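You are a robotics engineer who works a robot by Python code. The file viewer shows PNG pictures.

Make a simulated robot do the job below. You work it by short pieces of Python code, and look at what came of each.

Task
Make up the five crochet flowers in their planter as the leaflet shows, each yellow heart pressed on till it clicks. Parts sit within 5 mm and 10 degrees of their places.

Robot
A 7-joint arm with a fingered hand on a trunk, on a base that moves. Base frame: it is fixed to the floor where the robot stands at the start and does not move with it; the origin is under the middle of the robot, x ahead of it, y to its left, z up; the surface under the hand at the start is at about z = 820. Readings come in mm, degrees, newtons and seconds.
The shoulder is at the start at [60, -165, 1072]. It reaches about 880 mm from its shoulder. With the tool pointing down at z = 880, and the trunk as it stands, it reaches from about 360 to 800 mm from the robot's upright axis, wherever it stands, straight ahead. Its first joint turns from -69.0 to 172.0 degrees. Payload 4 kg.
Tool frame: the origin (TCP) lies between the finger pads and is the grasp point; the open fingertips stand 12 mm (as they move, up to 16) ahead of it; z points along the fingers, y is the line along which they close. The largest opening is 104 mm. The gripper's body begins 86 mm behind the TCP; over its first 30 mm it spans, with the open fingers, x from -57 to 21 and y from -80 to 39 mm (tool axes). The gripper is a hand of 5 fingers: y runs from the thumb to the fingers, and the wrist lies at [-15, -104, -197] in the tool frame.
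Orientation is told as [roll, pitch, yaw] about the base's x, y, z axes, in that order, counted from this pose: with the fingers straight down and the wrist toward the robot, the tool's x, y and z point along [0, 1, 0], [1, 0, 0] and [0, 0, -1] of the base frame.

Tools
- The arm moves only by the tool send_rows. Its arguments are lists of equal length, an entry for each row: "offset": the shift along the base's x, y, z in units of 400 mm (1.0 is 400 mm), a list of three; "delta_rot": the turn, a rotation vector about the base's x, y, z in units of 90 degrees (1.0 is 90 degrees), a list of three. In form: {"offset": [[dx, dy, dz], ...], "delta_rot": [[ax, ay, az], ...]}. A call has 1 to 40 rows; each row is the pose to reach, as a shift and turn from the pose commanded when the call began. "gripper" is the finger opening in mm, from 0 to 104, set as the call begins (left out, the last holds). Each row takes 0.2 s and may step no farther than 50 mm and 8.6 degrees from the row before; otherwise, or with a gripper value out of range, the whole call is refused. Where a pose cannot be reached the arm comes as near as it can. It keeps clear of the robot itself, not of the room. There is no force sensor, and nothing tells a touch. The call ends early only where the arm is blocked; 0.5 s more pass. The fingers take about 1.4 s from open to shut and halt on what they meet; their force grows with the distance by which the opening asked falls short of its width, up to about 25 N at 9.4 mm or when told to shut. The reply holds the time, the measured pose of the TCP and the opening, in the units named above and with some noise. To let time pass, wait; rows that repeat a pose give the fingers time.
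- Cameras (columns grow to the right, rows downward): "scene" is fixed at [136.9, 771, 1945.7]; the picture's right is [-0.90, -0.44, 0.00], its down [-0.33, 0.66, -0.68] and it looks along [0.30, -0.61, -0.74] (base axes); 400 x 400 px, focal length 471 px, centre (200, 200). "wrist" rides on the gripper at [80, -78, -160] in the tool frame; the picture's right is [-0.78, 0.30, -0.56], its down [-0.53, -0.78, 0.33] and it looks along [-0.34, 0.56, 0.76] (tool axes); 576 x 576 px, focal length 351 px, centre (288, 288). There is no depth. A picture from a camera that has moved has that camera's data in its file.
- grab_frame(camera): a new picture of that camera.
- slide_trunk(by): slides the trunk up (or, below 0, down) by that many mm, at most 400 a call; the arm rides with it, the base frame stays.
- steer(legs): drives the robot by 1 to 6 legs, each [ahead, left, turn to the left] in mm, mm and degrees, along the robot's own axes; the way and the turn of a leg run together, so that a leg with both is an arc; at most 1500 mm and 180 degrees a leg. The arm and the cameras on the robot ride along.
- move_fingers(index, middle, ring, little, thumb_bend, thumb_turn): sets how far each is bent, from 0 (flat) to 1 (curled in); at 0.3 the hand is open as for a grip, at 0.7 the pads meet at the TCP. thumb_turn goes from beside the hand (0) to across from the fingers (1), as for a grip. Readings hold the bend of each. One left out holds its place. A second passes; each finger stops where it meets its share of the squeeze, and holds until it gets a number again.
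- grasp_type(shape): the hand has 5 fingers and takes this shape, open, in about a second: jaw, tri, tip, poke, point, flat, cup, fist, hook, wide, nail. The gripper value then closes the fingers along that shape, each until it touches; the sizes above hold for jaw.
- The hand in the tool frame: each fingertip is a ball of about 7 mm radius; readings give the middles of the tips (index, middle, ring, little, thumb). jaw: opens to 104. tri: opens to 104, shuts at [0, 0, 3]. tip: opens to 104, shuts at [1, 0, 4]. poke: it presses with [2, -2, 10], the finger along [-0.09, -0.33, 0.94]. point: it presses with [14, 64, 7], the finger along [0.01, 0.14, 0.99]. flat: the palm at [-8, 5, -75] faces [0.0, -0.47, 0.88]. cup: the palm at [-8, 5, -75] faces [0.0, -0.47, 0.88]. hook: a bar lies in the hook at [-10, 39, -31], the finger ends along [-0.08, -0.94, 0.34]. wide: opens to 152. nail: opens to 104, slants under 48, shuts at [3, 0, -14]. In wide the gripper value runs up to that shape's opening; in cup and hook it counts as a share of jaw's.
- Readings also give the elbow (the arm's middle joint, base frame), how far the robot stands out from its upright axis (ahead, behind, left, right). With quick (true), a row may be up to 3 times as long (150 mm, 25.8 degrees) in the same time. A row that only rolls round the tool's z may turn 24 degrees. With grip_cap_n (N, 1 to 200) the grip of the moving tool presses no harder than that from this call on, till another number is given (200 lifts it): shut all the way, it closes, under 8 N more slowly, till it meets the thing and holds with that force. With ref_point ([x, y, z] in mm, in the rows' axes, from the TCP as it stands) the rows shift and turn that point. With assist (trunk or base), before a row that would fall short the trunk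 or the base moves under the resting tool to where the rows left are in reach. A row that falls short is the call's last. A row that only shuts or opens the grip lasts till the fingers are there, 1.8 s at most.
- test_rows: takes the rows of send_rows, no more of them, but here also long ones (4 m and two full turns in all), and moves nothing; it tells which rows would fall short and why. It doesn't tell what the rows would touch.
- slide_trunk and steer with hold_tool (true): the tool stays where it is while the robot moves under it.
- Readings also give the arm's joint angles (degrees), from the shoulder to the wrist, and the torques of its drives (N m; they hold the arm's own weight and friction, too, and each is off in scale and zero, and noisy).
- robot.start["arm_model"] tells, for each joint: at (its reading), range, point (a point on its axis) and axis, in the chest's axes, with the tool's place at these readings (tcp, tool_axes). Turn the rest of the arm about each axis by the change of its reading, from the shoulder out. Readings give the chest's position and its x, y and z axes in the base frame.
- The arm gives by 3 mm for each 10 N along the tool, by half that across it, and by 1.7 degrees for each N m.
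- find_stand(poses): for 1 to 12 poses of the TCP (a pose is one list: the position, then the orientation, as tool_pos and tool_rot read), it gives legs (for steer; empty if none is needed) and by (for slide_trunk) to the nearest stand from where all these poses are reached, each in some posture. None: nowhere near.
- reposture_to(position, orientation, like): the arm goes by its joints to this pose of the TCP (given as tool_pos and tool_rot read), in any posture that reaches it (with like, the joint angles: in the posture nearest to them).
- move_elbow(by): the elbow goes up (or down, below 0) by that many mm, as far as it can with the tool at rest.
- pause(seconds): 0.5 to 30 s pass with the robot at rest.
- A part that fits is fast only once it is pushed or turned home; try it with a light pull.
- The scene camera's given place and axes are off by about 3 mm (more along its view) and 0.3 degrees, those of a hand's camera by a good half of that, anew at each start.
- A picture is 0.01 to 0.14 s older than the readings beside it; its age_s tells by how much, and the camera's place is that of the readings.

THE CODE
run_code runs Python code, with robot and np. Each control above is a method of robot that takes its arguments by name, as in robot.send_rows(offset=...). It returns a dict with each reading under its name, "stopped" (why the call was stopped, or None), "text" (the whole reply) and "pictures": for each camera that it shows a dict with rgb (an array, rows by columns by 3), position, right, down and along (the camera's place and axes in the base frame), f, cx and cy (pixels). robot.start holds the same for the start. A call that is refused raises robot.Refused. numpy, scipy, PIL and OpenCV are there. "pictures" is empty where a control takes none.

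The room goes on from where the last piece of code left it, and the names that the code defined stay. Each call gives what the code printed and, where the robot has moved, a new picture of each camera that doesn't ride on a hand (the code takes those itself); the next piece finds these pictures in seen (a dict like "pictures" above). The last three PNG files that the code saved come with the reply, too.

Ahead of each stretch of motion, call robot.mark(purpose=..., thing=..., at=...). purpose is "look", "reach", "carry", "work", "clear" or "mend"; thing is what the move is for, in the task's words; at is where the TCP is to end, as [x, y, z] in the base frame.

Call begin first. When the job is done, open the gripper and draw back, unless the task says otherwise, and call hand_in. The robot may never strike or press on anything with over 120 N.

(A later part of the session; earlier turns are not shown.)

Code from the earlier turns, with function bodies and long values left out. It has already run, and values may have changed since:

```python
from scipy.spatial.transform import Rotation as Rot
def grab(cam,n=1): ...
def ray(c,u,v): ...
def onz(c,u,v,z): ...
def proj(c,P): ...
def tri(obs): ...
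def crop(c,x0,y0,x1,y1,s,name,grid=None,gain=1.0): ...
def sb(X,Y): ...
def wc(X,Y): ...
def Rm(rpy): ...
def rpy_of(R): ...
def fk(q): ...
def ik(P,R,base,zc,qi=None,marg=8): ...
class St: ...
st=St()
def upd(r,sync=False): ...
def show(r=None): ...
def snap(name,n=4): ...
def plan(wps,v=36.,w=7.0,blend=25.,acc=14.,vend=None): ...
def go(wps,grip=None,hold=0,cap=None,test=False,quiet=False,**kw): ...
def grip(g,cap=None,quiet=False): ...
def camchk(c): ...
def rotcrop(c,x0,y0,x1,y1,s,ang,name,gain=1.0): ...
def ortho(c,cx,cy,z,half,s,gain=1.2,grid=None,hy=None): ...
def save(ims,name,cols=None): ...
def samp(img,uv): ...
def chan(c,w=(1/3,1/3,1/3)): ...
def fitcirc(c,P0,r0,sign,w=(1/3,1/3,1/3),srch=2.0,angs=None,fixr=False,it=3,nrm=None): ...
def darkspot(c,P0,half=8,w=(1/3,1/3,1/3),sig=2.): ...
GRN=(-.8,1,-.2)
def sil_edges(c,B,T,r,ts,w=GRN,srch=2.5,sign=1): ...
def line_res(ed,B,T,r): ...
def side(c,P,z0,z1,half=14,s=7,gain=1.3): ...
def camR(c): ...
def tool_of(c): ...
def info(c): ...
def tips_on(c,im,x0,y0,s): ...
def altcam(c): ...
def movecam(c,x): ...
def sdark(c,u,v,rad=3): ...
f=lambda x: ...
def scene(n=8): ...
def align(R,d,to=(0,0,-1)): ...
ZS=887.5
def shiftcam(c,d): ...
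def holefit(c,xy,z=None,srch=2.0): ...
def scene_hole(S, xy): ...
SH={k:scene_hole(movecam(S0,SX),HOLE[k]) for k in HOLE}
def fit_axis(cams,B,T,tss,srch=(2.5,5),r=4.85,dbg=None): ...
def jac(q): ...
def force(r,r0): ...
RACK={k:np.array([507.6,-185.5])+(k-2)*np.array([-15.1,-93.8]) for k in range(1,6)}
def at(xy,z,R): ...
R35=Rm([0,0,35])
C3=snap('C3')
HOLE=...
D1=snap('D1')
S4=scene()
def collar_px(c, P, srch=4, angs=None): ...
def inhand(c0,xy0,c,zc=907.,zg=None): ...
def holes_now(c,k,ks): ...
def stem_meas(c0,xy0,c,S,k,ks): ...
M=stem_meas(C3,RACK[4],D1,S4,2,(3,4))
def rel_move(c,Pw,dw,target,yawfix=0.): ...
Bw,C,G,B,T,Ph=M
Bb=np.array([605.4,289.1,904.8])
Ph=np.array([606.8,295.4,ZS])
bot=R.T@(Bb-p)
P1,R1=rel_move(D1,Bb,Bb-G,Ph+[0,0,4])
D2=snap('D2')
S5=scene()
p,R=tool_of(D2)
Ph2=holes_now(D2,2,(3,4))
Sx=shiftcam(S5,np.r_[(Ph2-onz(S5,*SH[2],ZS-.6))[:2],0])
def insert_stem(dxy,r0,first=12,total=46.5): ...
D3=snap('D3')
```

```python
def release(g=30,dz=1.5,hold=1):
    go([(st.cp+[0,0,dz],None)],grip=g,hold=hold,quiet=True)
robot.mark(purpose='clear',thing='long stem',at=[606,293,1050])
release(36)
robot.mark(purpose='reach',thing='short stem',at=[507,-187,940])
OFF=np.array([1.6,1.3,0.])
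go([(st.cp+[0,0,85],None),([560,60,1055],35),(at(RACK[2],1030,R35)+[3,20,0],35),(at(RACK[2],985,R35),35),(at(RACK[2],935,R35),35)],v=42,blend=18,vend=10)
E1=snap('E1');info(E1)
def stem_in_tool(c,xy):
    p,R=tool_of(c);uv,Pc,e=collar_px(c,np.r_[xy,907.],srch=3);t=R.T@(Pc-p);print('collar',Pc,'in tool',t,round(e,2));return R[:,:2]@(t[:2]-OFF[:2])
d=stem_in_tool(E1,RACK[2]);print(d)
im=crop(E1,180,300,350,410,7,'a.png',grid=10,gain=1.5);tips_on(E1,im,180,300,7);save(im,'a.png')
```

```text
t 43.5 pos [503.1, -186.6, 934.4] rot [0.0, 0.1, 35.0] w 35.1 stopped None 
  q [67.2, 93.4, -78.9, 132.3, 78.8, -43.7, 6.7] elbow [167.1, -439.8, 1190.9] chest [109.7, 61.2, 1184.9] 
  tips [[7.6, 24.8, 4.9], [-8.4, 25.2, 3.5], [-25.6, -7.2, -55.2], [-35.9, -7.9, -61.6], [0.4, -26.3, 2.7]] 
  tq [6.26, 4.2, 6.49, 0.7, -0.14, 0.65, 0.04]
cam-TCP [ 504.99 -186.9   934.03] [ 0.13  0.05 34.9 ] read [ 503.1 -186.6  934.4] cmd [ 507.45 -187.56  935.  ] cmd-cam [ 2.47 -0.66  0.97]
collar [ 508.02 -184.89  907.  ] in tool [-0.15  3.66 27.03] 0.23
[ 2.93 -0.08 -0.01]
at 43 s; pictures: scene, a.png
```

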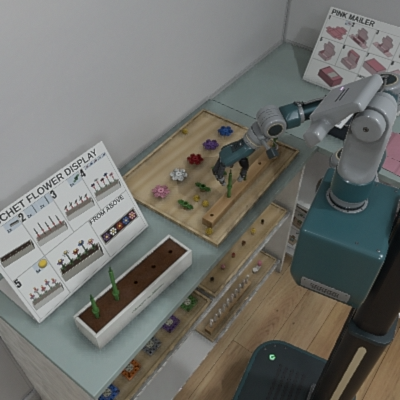

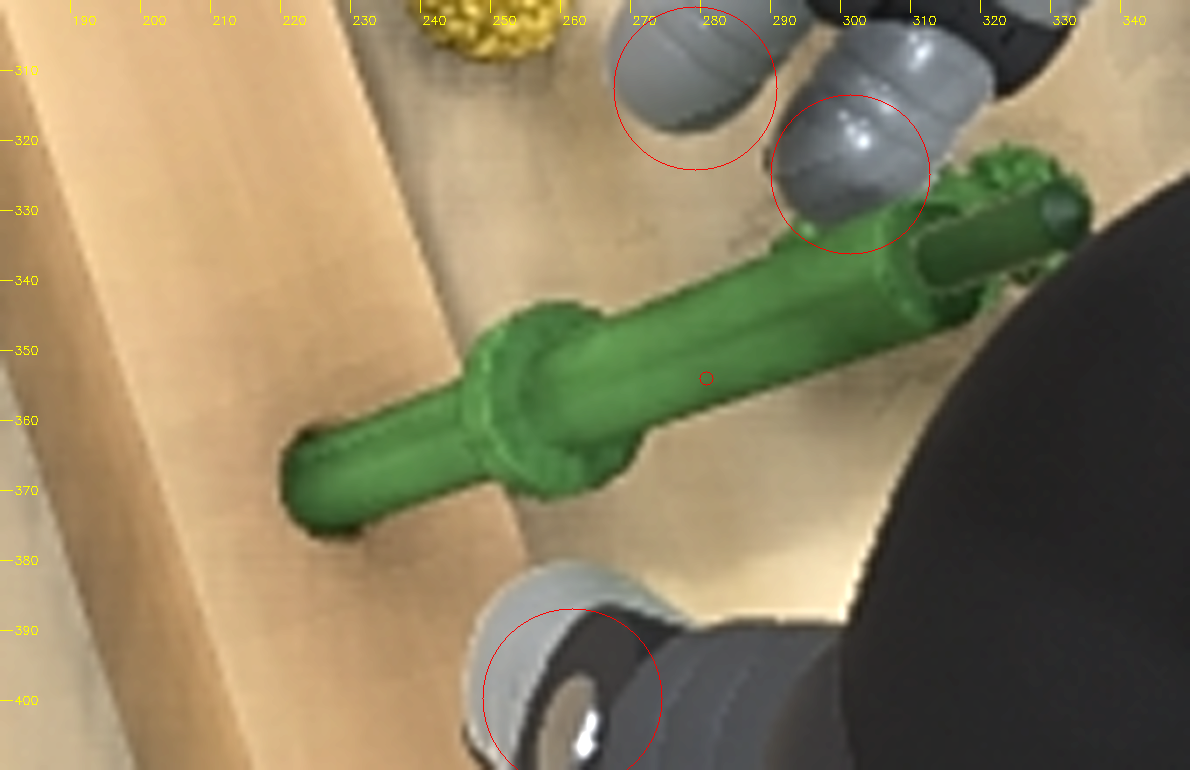

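```python
def pick_carry_stem(d,xy,k,name,thing):
    go([(st.cp+[d[0],d[1],0],None)],grip=3.5,cap=10,hold=4,quiet=True)
    c0=snap(name+'g');print(st.r['width'],st.r['fingertips']);stem_in_tool(c0,xy)
    if not 3.8<st.r['width']<7.5: return c0,None,None
    p,R=tool_of(c0);b=R.T@(np.r_[xy,837.5]-p)
    Pt=np.r_[HOLE[k],ZS+16]-R35@b
    robot.mark(purpose='carry',thing=thing,at=(Pt-[0,0,56]).round().tolist())
    zt=Pt[2]+20
    go([(st.cp+[0,0,45],None),(np.r_[st.cp[:2]+[35,40],zt],None),(Pt+[-8,-35,20],None),(Pt,None)],v=40,blend=18,vend=10)
    c=snap(name+'h');info(c);return c0,c,scene()
E2,E3,S6=pick_carry_stem(d,RACK[2],3,'E','short stem')
M=stem_meas(E2,RACK[2],E3,S6,3,(3,4,5))
crop(E3,0,0,576,576,2,'b.png',grid=50,gain=1.1)
```

```text
6.8 [[9.1, 8.7, 4.1], [-8.5, 9.8, 4.6], [-25.6, -7.2, -55.2], [-35.9, -7.9, -61.6], [0.5, -11.8, 2.5]]
collar [ 506.36 -184.2   907.  ] in tool [ 2.9   0.05 27.33] 0.09
t 48.5 pos [589.6, 231.0, 1000.1] rot [0.0, 0.2, 35.0] w 6.1 stopped None 
  q [84.5, 13.3, -82.6, 106.1, 55.2, -77.4, 58.8] elbow [503.1, -160.1, 1157.9] chest [113.0, 63.9, 1188.9] 
  tips [[8.8, 7.2, 3.3], [-8.9, 8.9, 3.6], [-24.0, -6.8, -56.8], [-36.4, -8.3, -63.2], [-0.2, -10.0, 1.9]] 
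  tq [16.25, 0.05, 7.43, 0.99, -0.7, 0.38, 0.06]
cam-TCP [ 591.5   230.89 1000.44] [ 0.06  0.14 34.89] read [ 589.6  231.  1000.1] cmd [ 591.01  230.03 1000.33] cmd-cam [-0.5  -0.85 -0.11]
collar px [252.8  360.18] [252.63 360.68] 0.08 0.1 grip [2.95 0.07 3.51]
 hole 3 [590.44 231.27 886.3 ] 5.58 0.07 [-0.26  0.27]
 hole 4 [573.88 168.28 886.3 ] 5.33 0.12 [-0.52  1.28]
 hole 5 [557.77 104.64 886.3 ] 5.21 0.11 [-0.33  1.64]
hand camera alone: bottom [588.65 232.38 903.63] collar [589.55 233.1  973.12] grip [589.86 233.35 996.94]
both: bottom [584.67 230.79 903.63] collar [590.22 232.94 973.12] [5.   5.27] 0.08
hole [590.33 232.06 887.5 ]
at 49 s; pictures: scene, a.png, b.png
```

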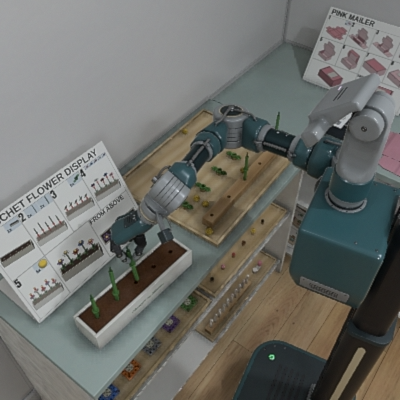

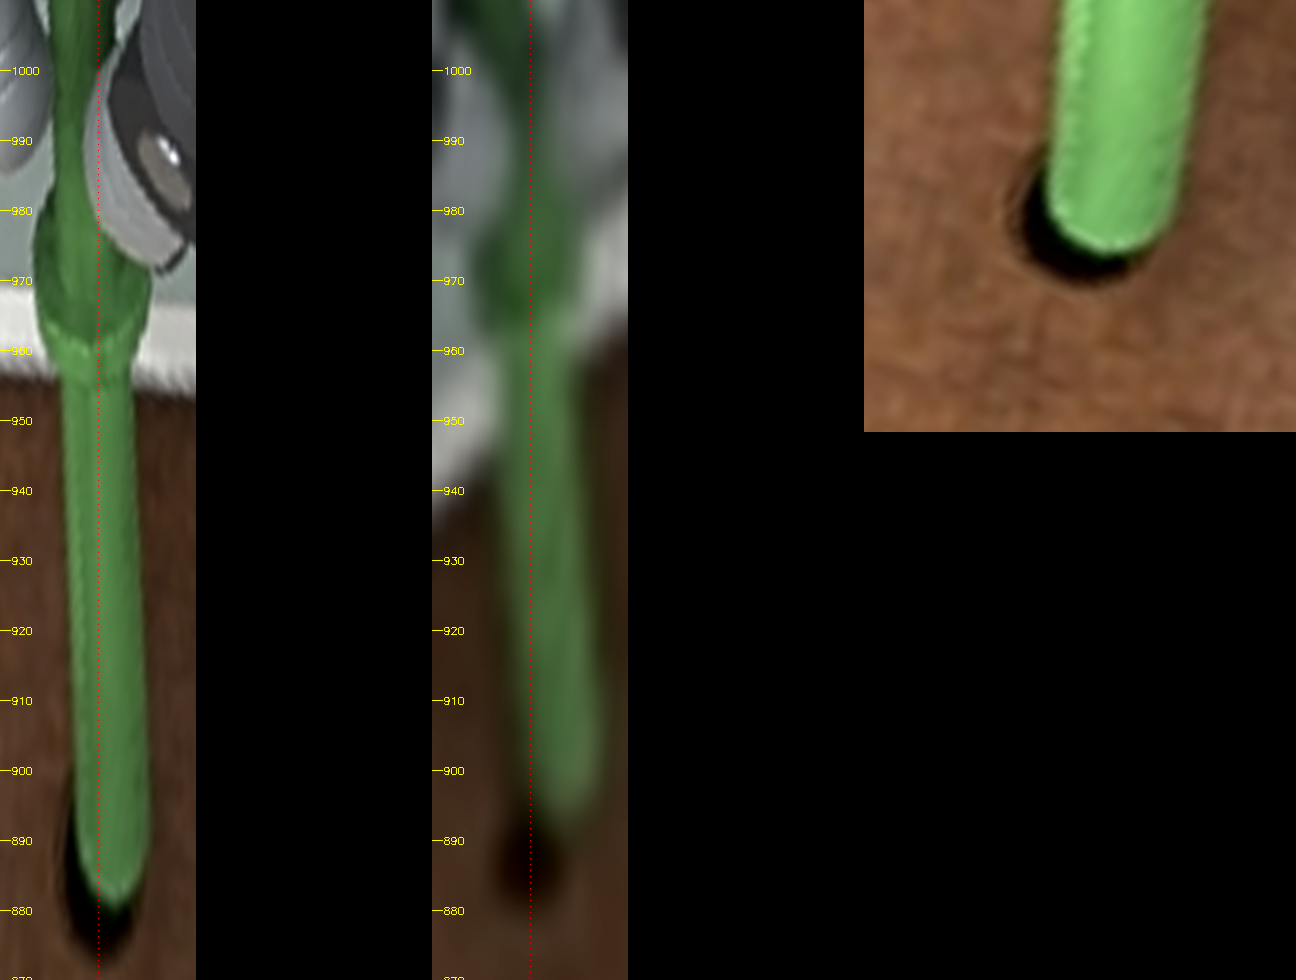

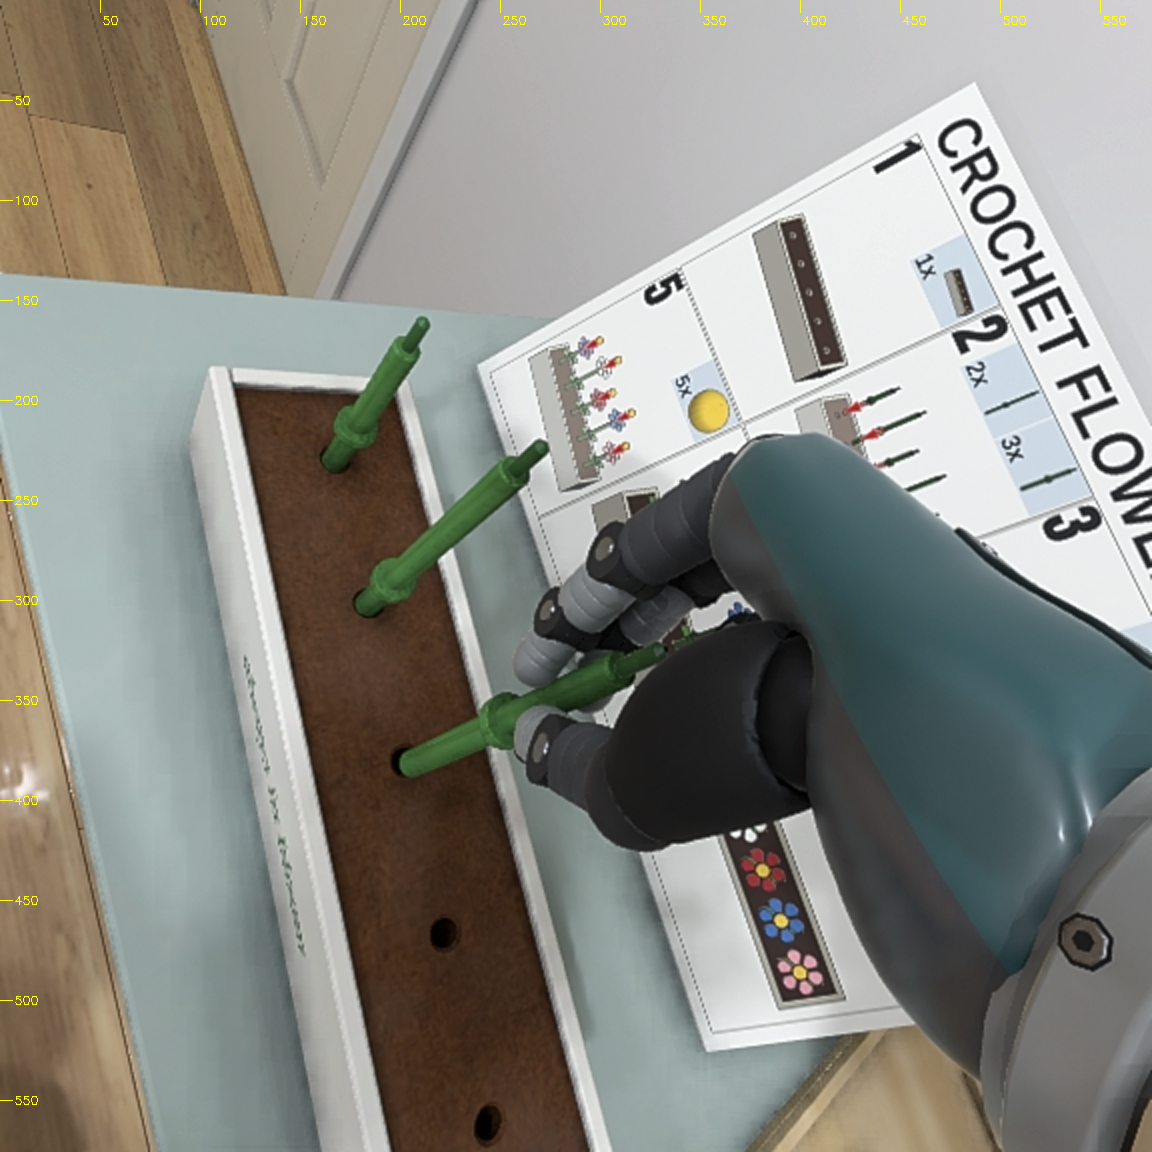

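```python
def bottom_xy(c,P,srch=4):
    for s_ in (srch,1.5):
        v=np.array(P[:2])-c['position'][:2];a0=np.degrees(np.arctan2(v[1],v[0]))
        P,r,e=fitcirc(c,P,4.3,-1,w=GRN,srch=s_,angs=a0+180+np.r_[-70:71:7],fixr=True,it=3)
    return P,e
p,R=tool_of(D2);print('check on stem 2',bottom_xy(D2,p+R@bot),p+R@bot)
print('now',bottom_xy(E3,np.array([585.,230.8,903.6])))
def upright(c,Bb,C,Ph,k,ks,name):
    p,R=tool_of(c);b=R.T@(Bb-p)
    P1,R1=rel_move(c,Bb,Bb-C,Ph+[0,0,4]);print(P1,rpy_of(R1))
    go([(P1,R1)],v=10,acc=8,quiet=True)
    c2=snap(name);info(c2);S=scene()
    p,R=tool_of(c2);Ph2=holes_now(c2,k,ks) if ks else None;Bn,e=bottom_xy(c2,p+R@b,srch=2);print('bottom',p+R@b,'seen',Bn,e,'hole',Ph2)
    if Ph2 is None: Ph2=Ph
    Sx=shiftcam(S,np.r_[(Ph2-onz(S,*SH[k],ZS-.6))[:2],0])
    save([side(x,Ph2,870,1010,s=7) for x in (c2,Sx)]+[ortho(c2,Ph2[0],Ph2[1],ZS,18,12,gain=2)],'a.png')
    return c2
E4=upright(E3,np.array([585.0,230.7,903.6]),np.array([589.8,233,973.1]),np.array([590.3,231.7,ZS]),3,(4,5),'E4')
```

```text
check on stem 2 (array([606.14, 292.55, 891.6 ]), np.float64(0.09540576864180927)) [606.33 292.84 891.6 ]
now (array([584.91, 231.3 , 903.6 ]), np.float64(0.08649334746820066))
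[589.62 227.83 988.4 ] [-0.72 -4.32 35.03]
cam-TCP [589.72 226.43 989.75] [-0.67 -4.3  34.83] read [588.8 227.1 989. ] cmd [589.62 227.83 988.4 ] cmd-cam [-0.1   1.4  -1.36]
 hole 4 [574.5  167.05 886.3 ] 5.33 0.09 [0.1  0.05]
 hole 5 [557.91 102.92 886.3 ] 5.43 0.09 [-0.19 -0.08]
bottom [590.08 229.52 892.75] seen [587.76 231.28 892.75] 0.14524182647431783 hole [590.66 230.98 887.5 ]
at 49 s; pictures: scene, a.png
```

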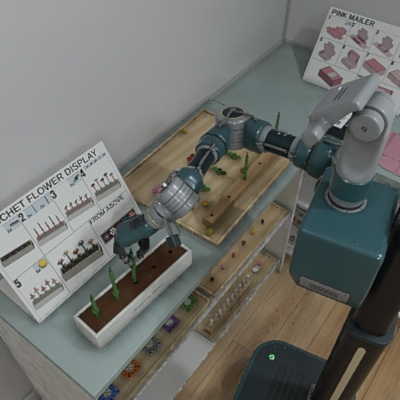

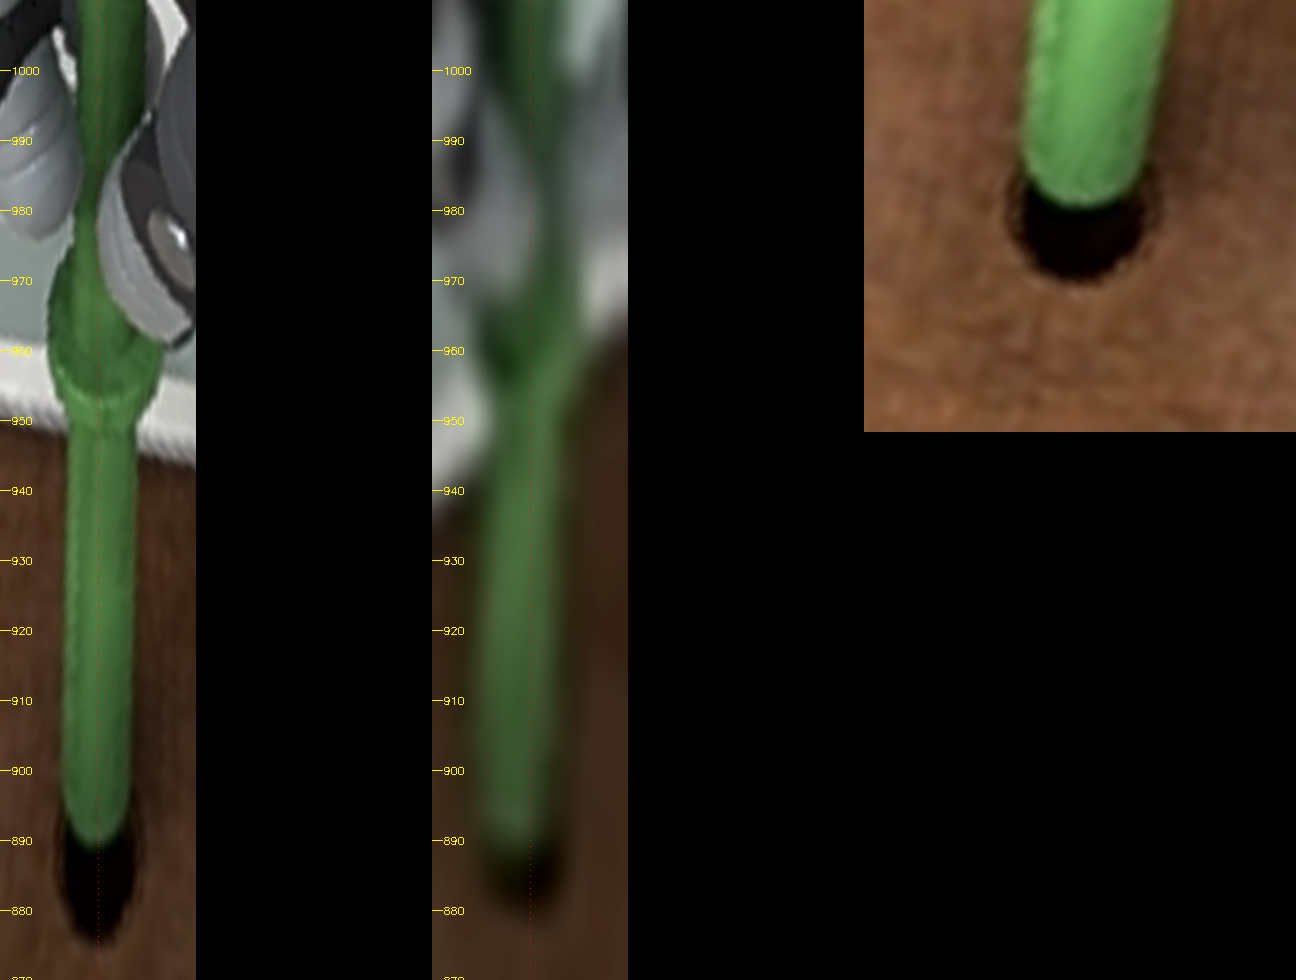

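```python
ok=insert_stem([-1.6,-.5],E4['rd'],first=13,total=47)
E5=snap('E5');info(E5)
print(collar_px(E5,np.r_[HOLE[3],917])[1])
save([crop(c,170,300,350,420,7,'a.png',grid=10,gain=1.6) for c in (E4,E5)],'a.png',1)
```

```text
F at entry [0.1  0.1  0.21] [588.  227.4 975. ]
F at bottom [0.69 0.35 2.91] [588.2 228.  941.9] 3.8
cam-TCP [587.81 227.56 942.43] [-0.7  -4.32 34.8 ] read [588.2 228.  941.9] cmd [588.02 227.33 941.4 ] cmd-cam [ 0.21 -0.23 -1.03]
[590.64 230.87 917.  ]
at 52 s; pictures: scene, a.png
```

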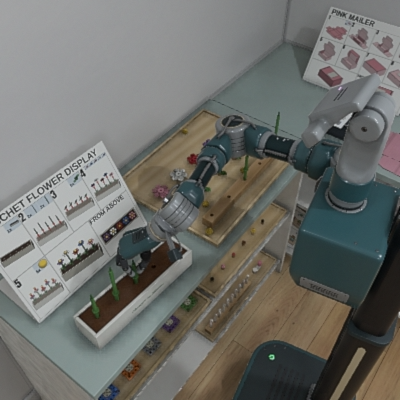

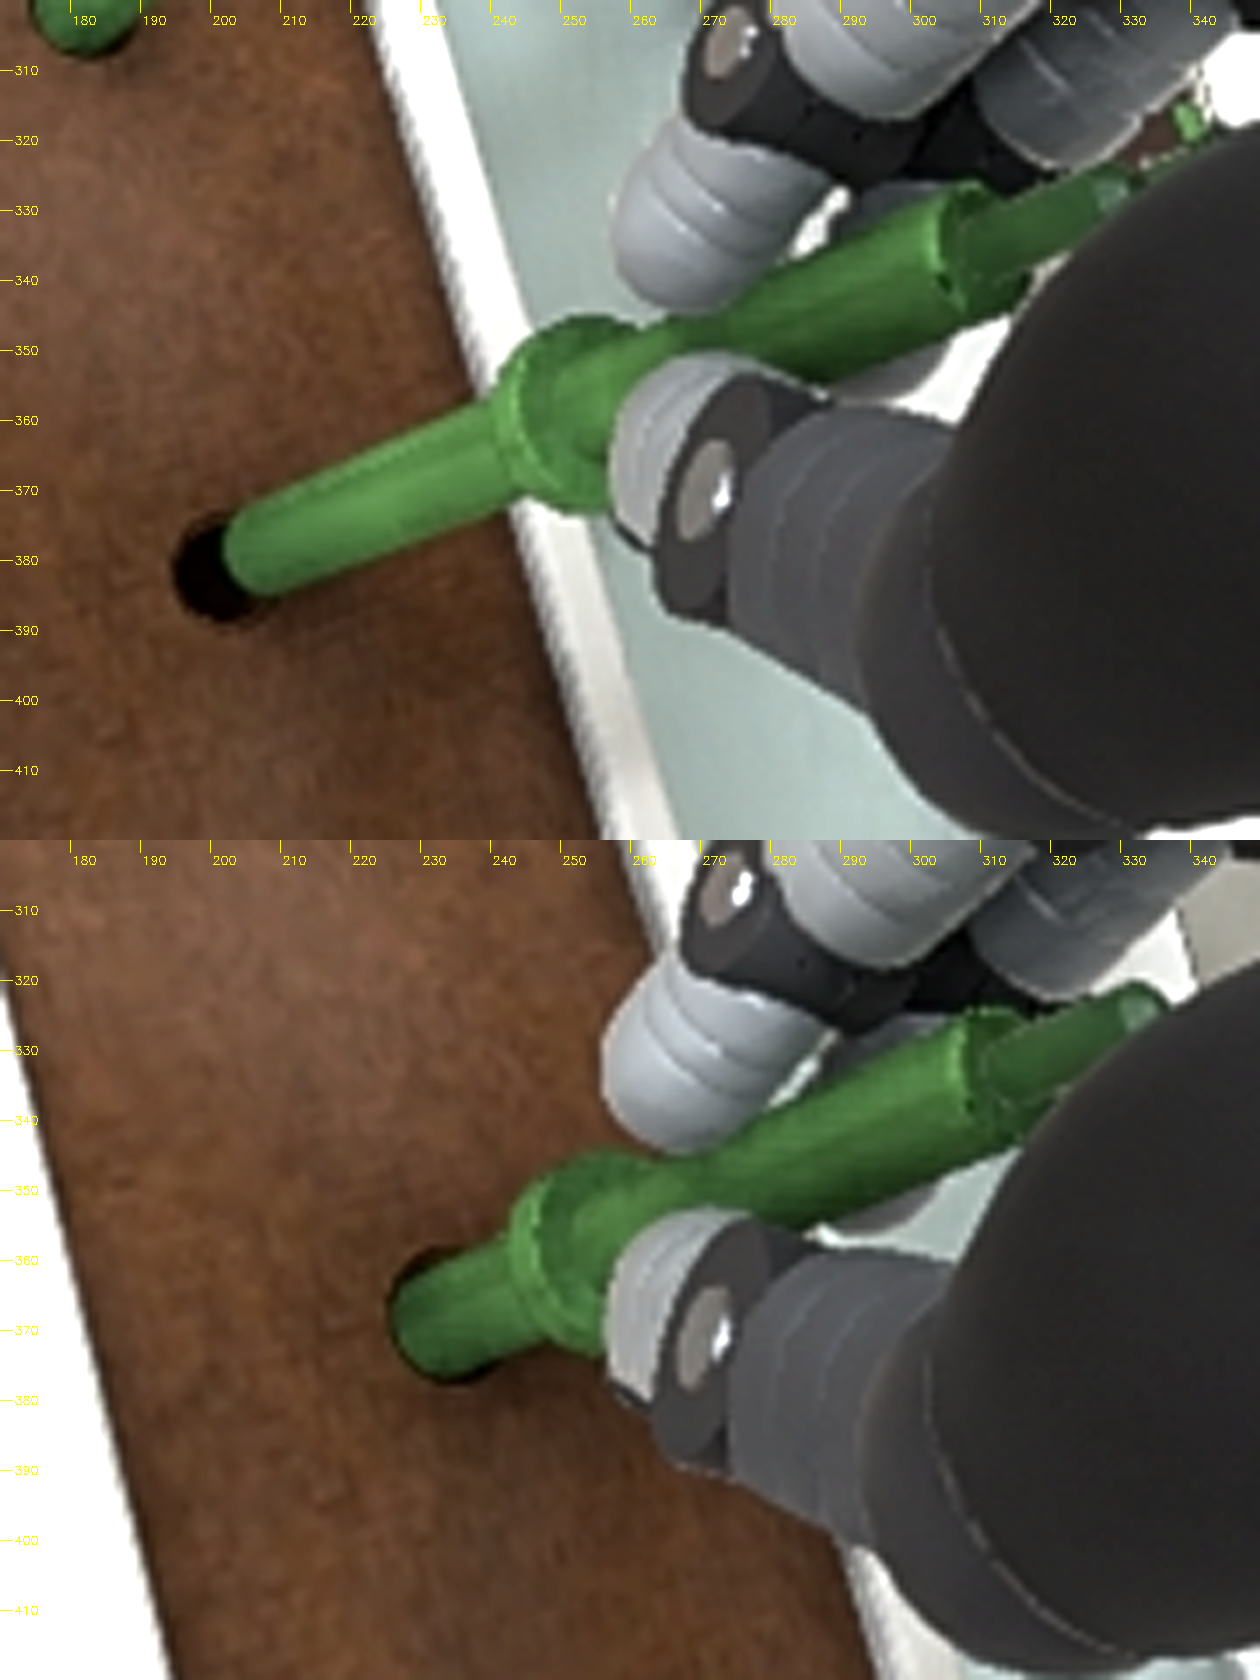

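```python
robot.mark(purpose='clear',thing='short stem',at=[588,227,1020])
release(36)
robot.mark(purpose='reach',thing='long stem',at=[462,-469,965])
OFF=np.array([2.0,1.2,0.])
go([(st.cp+[0,0,75],None),([545,30,1050],35),(at(RACK[5],1068,R35)+[3,22,0],35),(at(RACK[5],1025,R35),35),(at(RACK[5],965,R35),35)],v=44,blend=18,vend=10)
F1=snap('F1');info(F1)
d=stem_in_tool(F1,RACK[5]);print(d)
if np.linalg.norm(d)<4.5:
    F2,F3,S7=pick_carry_stem(d,RACK[5],4,'F','long stem')
    M=stem_meas(F2,RACK[5],F3,S7,4,(5,))
    print('bottom seen',bottom_xy(F3,M[3]),holefit(F3,HOLE[4]))
    crop(F3,0,0,576,576,2,'b.png',grid=50,gain=1.1)
```

```text
t 58.3 pos [460.1, -470.9, 964.4] rot [-0.1, 0.1, 34.8] w 36.7 stopped None 
  q [81.6, 108.2, -88.2, 92.2, 123.9, -62.3, -60.7] elbow [79.0, -429.2, 1202.2] chest [109.8, 60.2, 1185.5] 
  tips [[8.8, 24.9, 3.8], [-8.3, 24.6, 2.7], [-23.7, -7.4, -55.3], [-35.4, -8.4, -61.8], [-0.4, -26.1, 3.2]] 
  tq [2.57, 3.08, 7.88, 0.18, 0.54, 0.36, 0.02]
cam-TCP [ 460.28 -471.01  965.19] [ 0.02  0.2  34.84] read [ 460.1 -470.9  964.4] cmd [ 462.46 -469.23  965.  ] cmd-cam [ 2.18  1.78 -0.19]
collar [ 461.76 -467.49  907.  ] in tool [ 2.02  3.43 58.18] 0.13
[ 1.81  1.29 -0.01]
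6.5 [[8.8, 9.7, 3.4], [-8.5, 10.3, 3.4], [-23.7, -7.4, -55.3], [-35.4, -8.4, -61.8], [0.4, -11.3, 2.9]]
collar [ 462.5  -464.66  907.  ] in tool [ 3.07  0.25 56.85] 0.12
t 64.5 pos [576.0, 167.2, 1027.7] rot [0.0, -0.1, 35.0] w 5.2 stopped None 
  q [87.5, 24.1, -80.6, 116.4, 60.3, -78.3, 58.3] elbow [488.6, -219.2, 1179.2] chest [112.6, 63.3, 1188.9] 
  tips [[9.5, 5.3, 2.6], [-9.4, 8.7, 3.5], [-25.1, -5.8, -62.4], [-35.4, -6.5, -68.0], [-0.1, -10.4, 2.5]] 
  tq [15.63, 0.29, 7.58, 0.0, -0.67, 0.5, -0.03]
cam-TCP [ 575.42  166.92 1027.88] [ 0.05 -0.04 34.88] read [ 576.   167.2 1027.7] cmd [ 575.96  166.42 1029.86] cmd-cam [ 0.54 -0.5   1.98]
collar px [231.52 367.55] [231.21 370.02] 0.13 0.17 grip [3.04 0.08 3.5 ]
 hole 5 [557.66 102.88 886.3 ] 5.36 0.21 [-0.44 -0.12]
hand camera alone: bottom [571.71 166.89 901.57] collar [572.86 168.35 971.05] grip [ 573.74  169.47 1024.38]
both: bottom [572.95 166.63 901.57] collar [573.36 168.17 971.05] [4.95 5.12] 0.1
hole [573.96 166.88 887.5 ]
bottom seen (array([571.66, 166.98, 901.57]), np.float64(0.13900319560262656)) (array([573.84, 166.92, 886.3 ]), np.float64(5.355827549415469), np.float64(0.07875715302464087))
at 64 s; pictures: scene, a.png, b.png
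```

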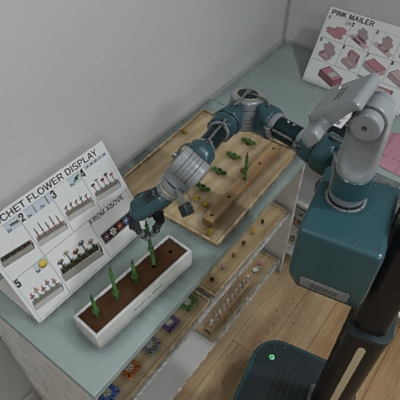

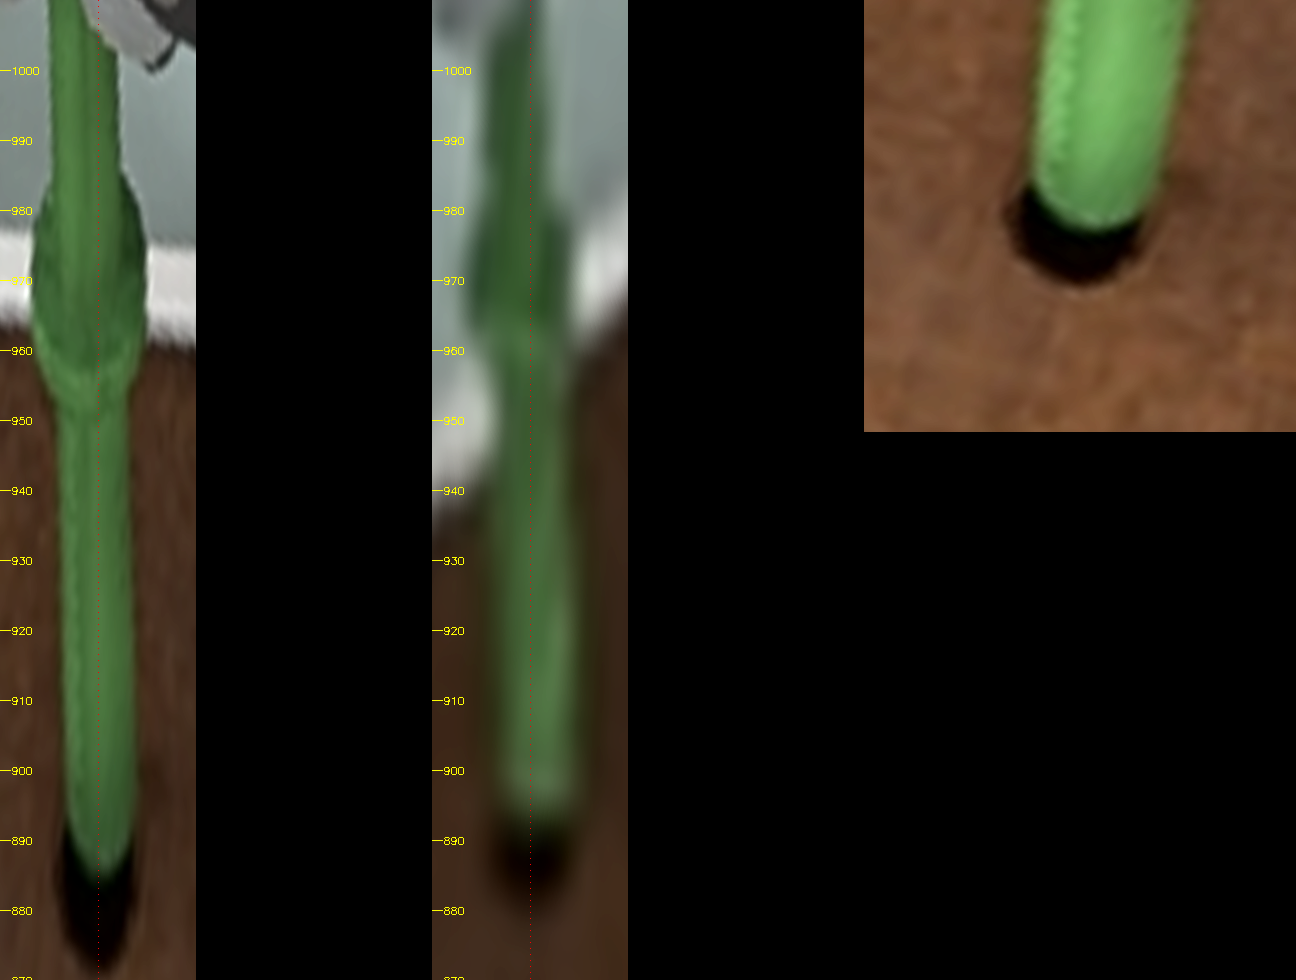

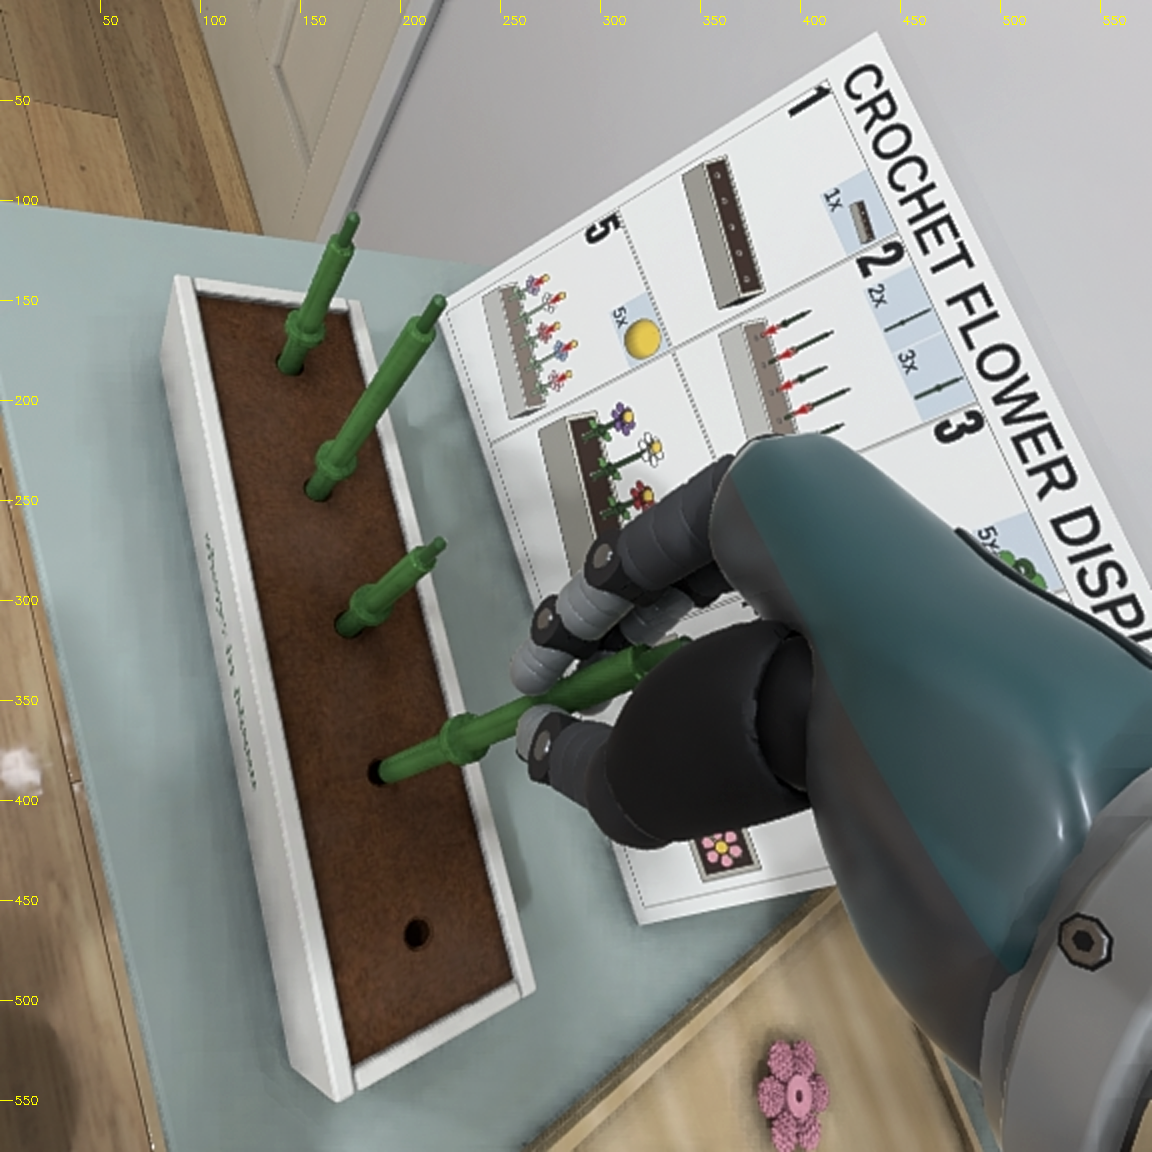

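```python
def direct_insert(c,Bb,C,Ph):
    P1,R1=rel_move(c,Bb,Bb-C,Ph+[0,0,3])
    go([(P1,R1),(P1+[0,0,-10],R1)],v=8,acc=6,vend=3,blend=0,quiet=True)
    F=force(st.r,c['rd']);print('F at entry',F,st.pos)
    if F[2]>2.2: return False
    go([(st.cp+[0,0,-35.5],None)],v=11,acc=7,vend=3,quiet=True)
    F=force(st.r,c['rd']);print('F at bottom',F,st.pos,st.r['width']);return True
ok=direct_insert(F3,np.array([572.1,166.8,901.6]),np.array([573.,168.3,971.]),np.array([573.9,166.9,ZS]))
F4=snap('F4');info(F4)
print(collar_px(F4,np.r_[HOLE[4],917])[1])
save([crop(c,170,300,350,420,7,'a.png',grid=10,gain=1.6) for c in (F3,F4)],'a.png',1)
```

```text
F at entry [ 1.12  0.67 -1.05] [ 575.6  164.5 1007.4]
F at bottom [ 1.3   0.95 -0.12] [574.3 163.5 973.1] 1.7
cam-TCP [575.03 164.32 972.62] [ 0.53 -1.26 34.84] read [574.3 163.5 973.1] cmd [576.12 163.79 973.27] cmd-cam [ 1.09 -0.52  0.65]
[574.03 167.53 917.  ]
at 68 s; pictures: scene, a.png
```

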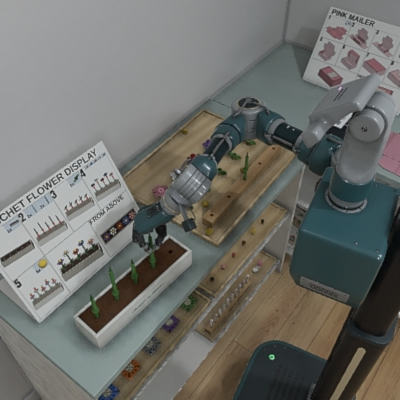

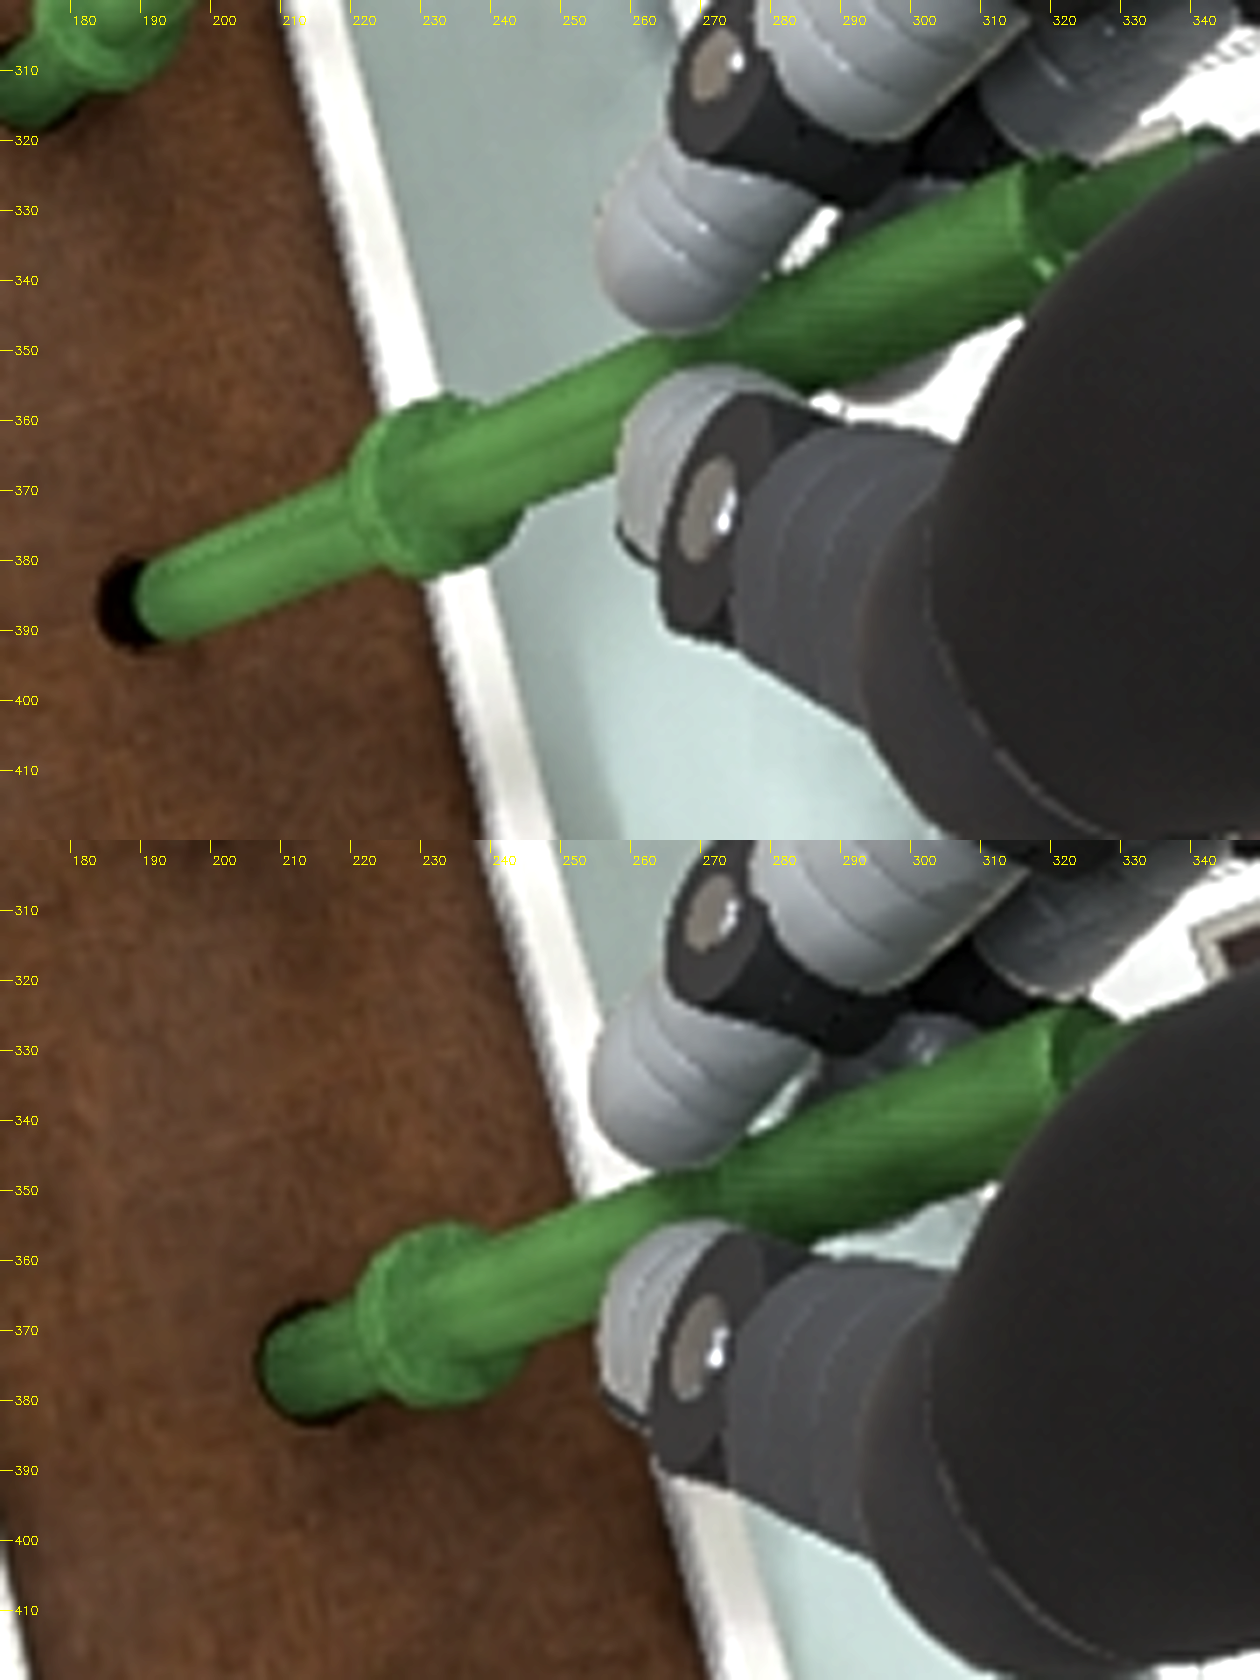

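```python
robot.mark(purpose='clear',thing='long stem',at=[576,164,1055])
release(36)
robot.mark(purpose='reach',thing='short stem',at=[492,-281,935])
go([(st.cp+[0,0,82],None),([535,-40,1050],35),(at(RACK[3],1030,R35)+[4,24,0],35),(at(RACK[3],985,R35)+[1.5,.5,0],35),(at(RACK[3],935,R35)+[1.5,.5,0],35)],v=44,blend=18,vend=10)
G1=snap('G1');info(G1)
d=stem_in_tool(G1,RACK[3]);print(d)
if np.linalg.norm(d)<4.5:
    G2,G3,S8=pick_carry_stem(d*.7,RACK[3],5,'G','short stem')
    M=stem_meas(G2,RACK[3],G3,S8,5,(5,))
    print('bottom seen',bottom_xy(G3,M[3]))
    crop(G3,0,0,576,576,2,'b.png',grid=50,gain=1.1)
```

```text
t 73.3 pos [491.2, -282.4, 935.4] rot [0.1, -0.2, 35.1] w 35.2 stopped None 
  q [74.4, 103.5, -87.1, 122.3, 100.3, -42.5, -23.0] elbow [109.7, -434.1, 1202.3] chest [110.3, 60.8, 1185.9] 
  tips [[8.6, 25.8, 4.0], [-7.8, 25.9, 3.8], [-24.0, -6.8, -56.1], [-36.7, -7.8, -61.8], [-0.1, -25.3, 3.4]] 
  tq [4.11, 3.72, 6.61, 0.48, 0.13, 0.73, 0.05]
cam-TCP [ 491.92 -281.93  935.02] [ 0.12 -0.14 35.1 ] read [ 491.2 -282.4  935.4] cmd [ 494.16 -281.13  935.  ] cmd-cam [ 2.25  0.8  -0.02]
collar [ 491.06 -278.55  907.  ] in tool [ 3.2   1.18 28.03] 0.15
[-0.71  0.97  0.  ]
5.5 [[9.4, 6.8, 3.5], [-9.0, 9.6, 2.9], [-25.6, -4.2, -63.6], [-36.0, -6.2, -68.9], [0.0, -8.1, 2.0]]
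collar [ 492.66 -277.96  907.  ] in tool [ 1.9   1.6  27.04] 0.11
t 79.2 pos [557.7, 101.7, 998.6] rot [0.2, -0.1, 35.1] w 5.2 stopped None 
  q [83.4, 36.5, -81.0, 126.0, 58.2, -75.5, 56.0] elbow [450.4, -287.7, 1159.0] chest [111.7, 63.3, 1187.2] 
  tips [[9.2, 5.7, 4.1], [-9.0, 9.6, 2.9], [-25.6, -5.6, -62.0], [-37.9, -7.2, -66.8], [-0.1, -8.2, 1.9]] 
  tq [14.05, 0.63, 6.88, 0.74, -0.69, 0.51, -0.02]
cam-TCP [558.56 102.6  999.12] [ 0.19 -0.12 35.05] read [557.7 101.7 998.6] cmd [ 558.1   102.07 1000.03] cmd-cam [-0.47 -0.52  0.91]
collar px [255.25 358.62] [255.88 359.8 ] 0.11 0.11 grip [1.96 1.64 3.51]
 hole 5 [557.73 104.79 886.3 ] 5.08 0.08 [-0.37  1.79]
hand camera alone: bottom [558.76 102.08 902.64] collar [558.78 104.38 972.11] grip [558.78 105.15 995.62]
both: bottom [560.89 101.78 902.64] collar [556.6  104.64 972.11] [5.03 4.18] 0.08
hole [557.73 104.79 887.5 ]
bottom seen (array([550.87, 105.44, 902.64]), np.float64(0.3066281981363277))
at 79 s; pictures: scene, a.png, b.png
```

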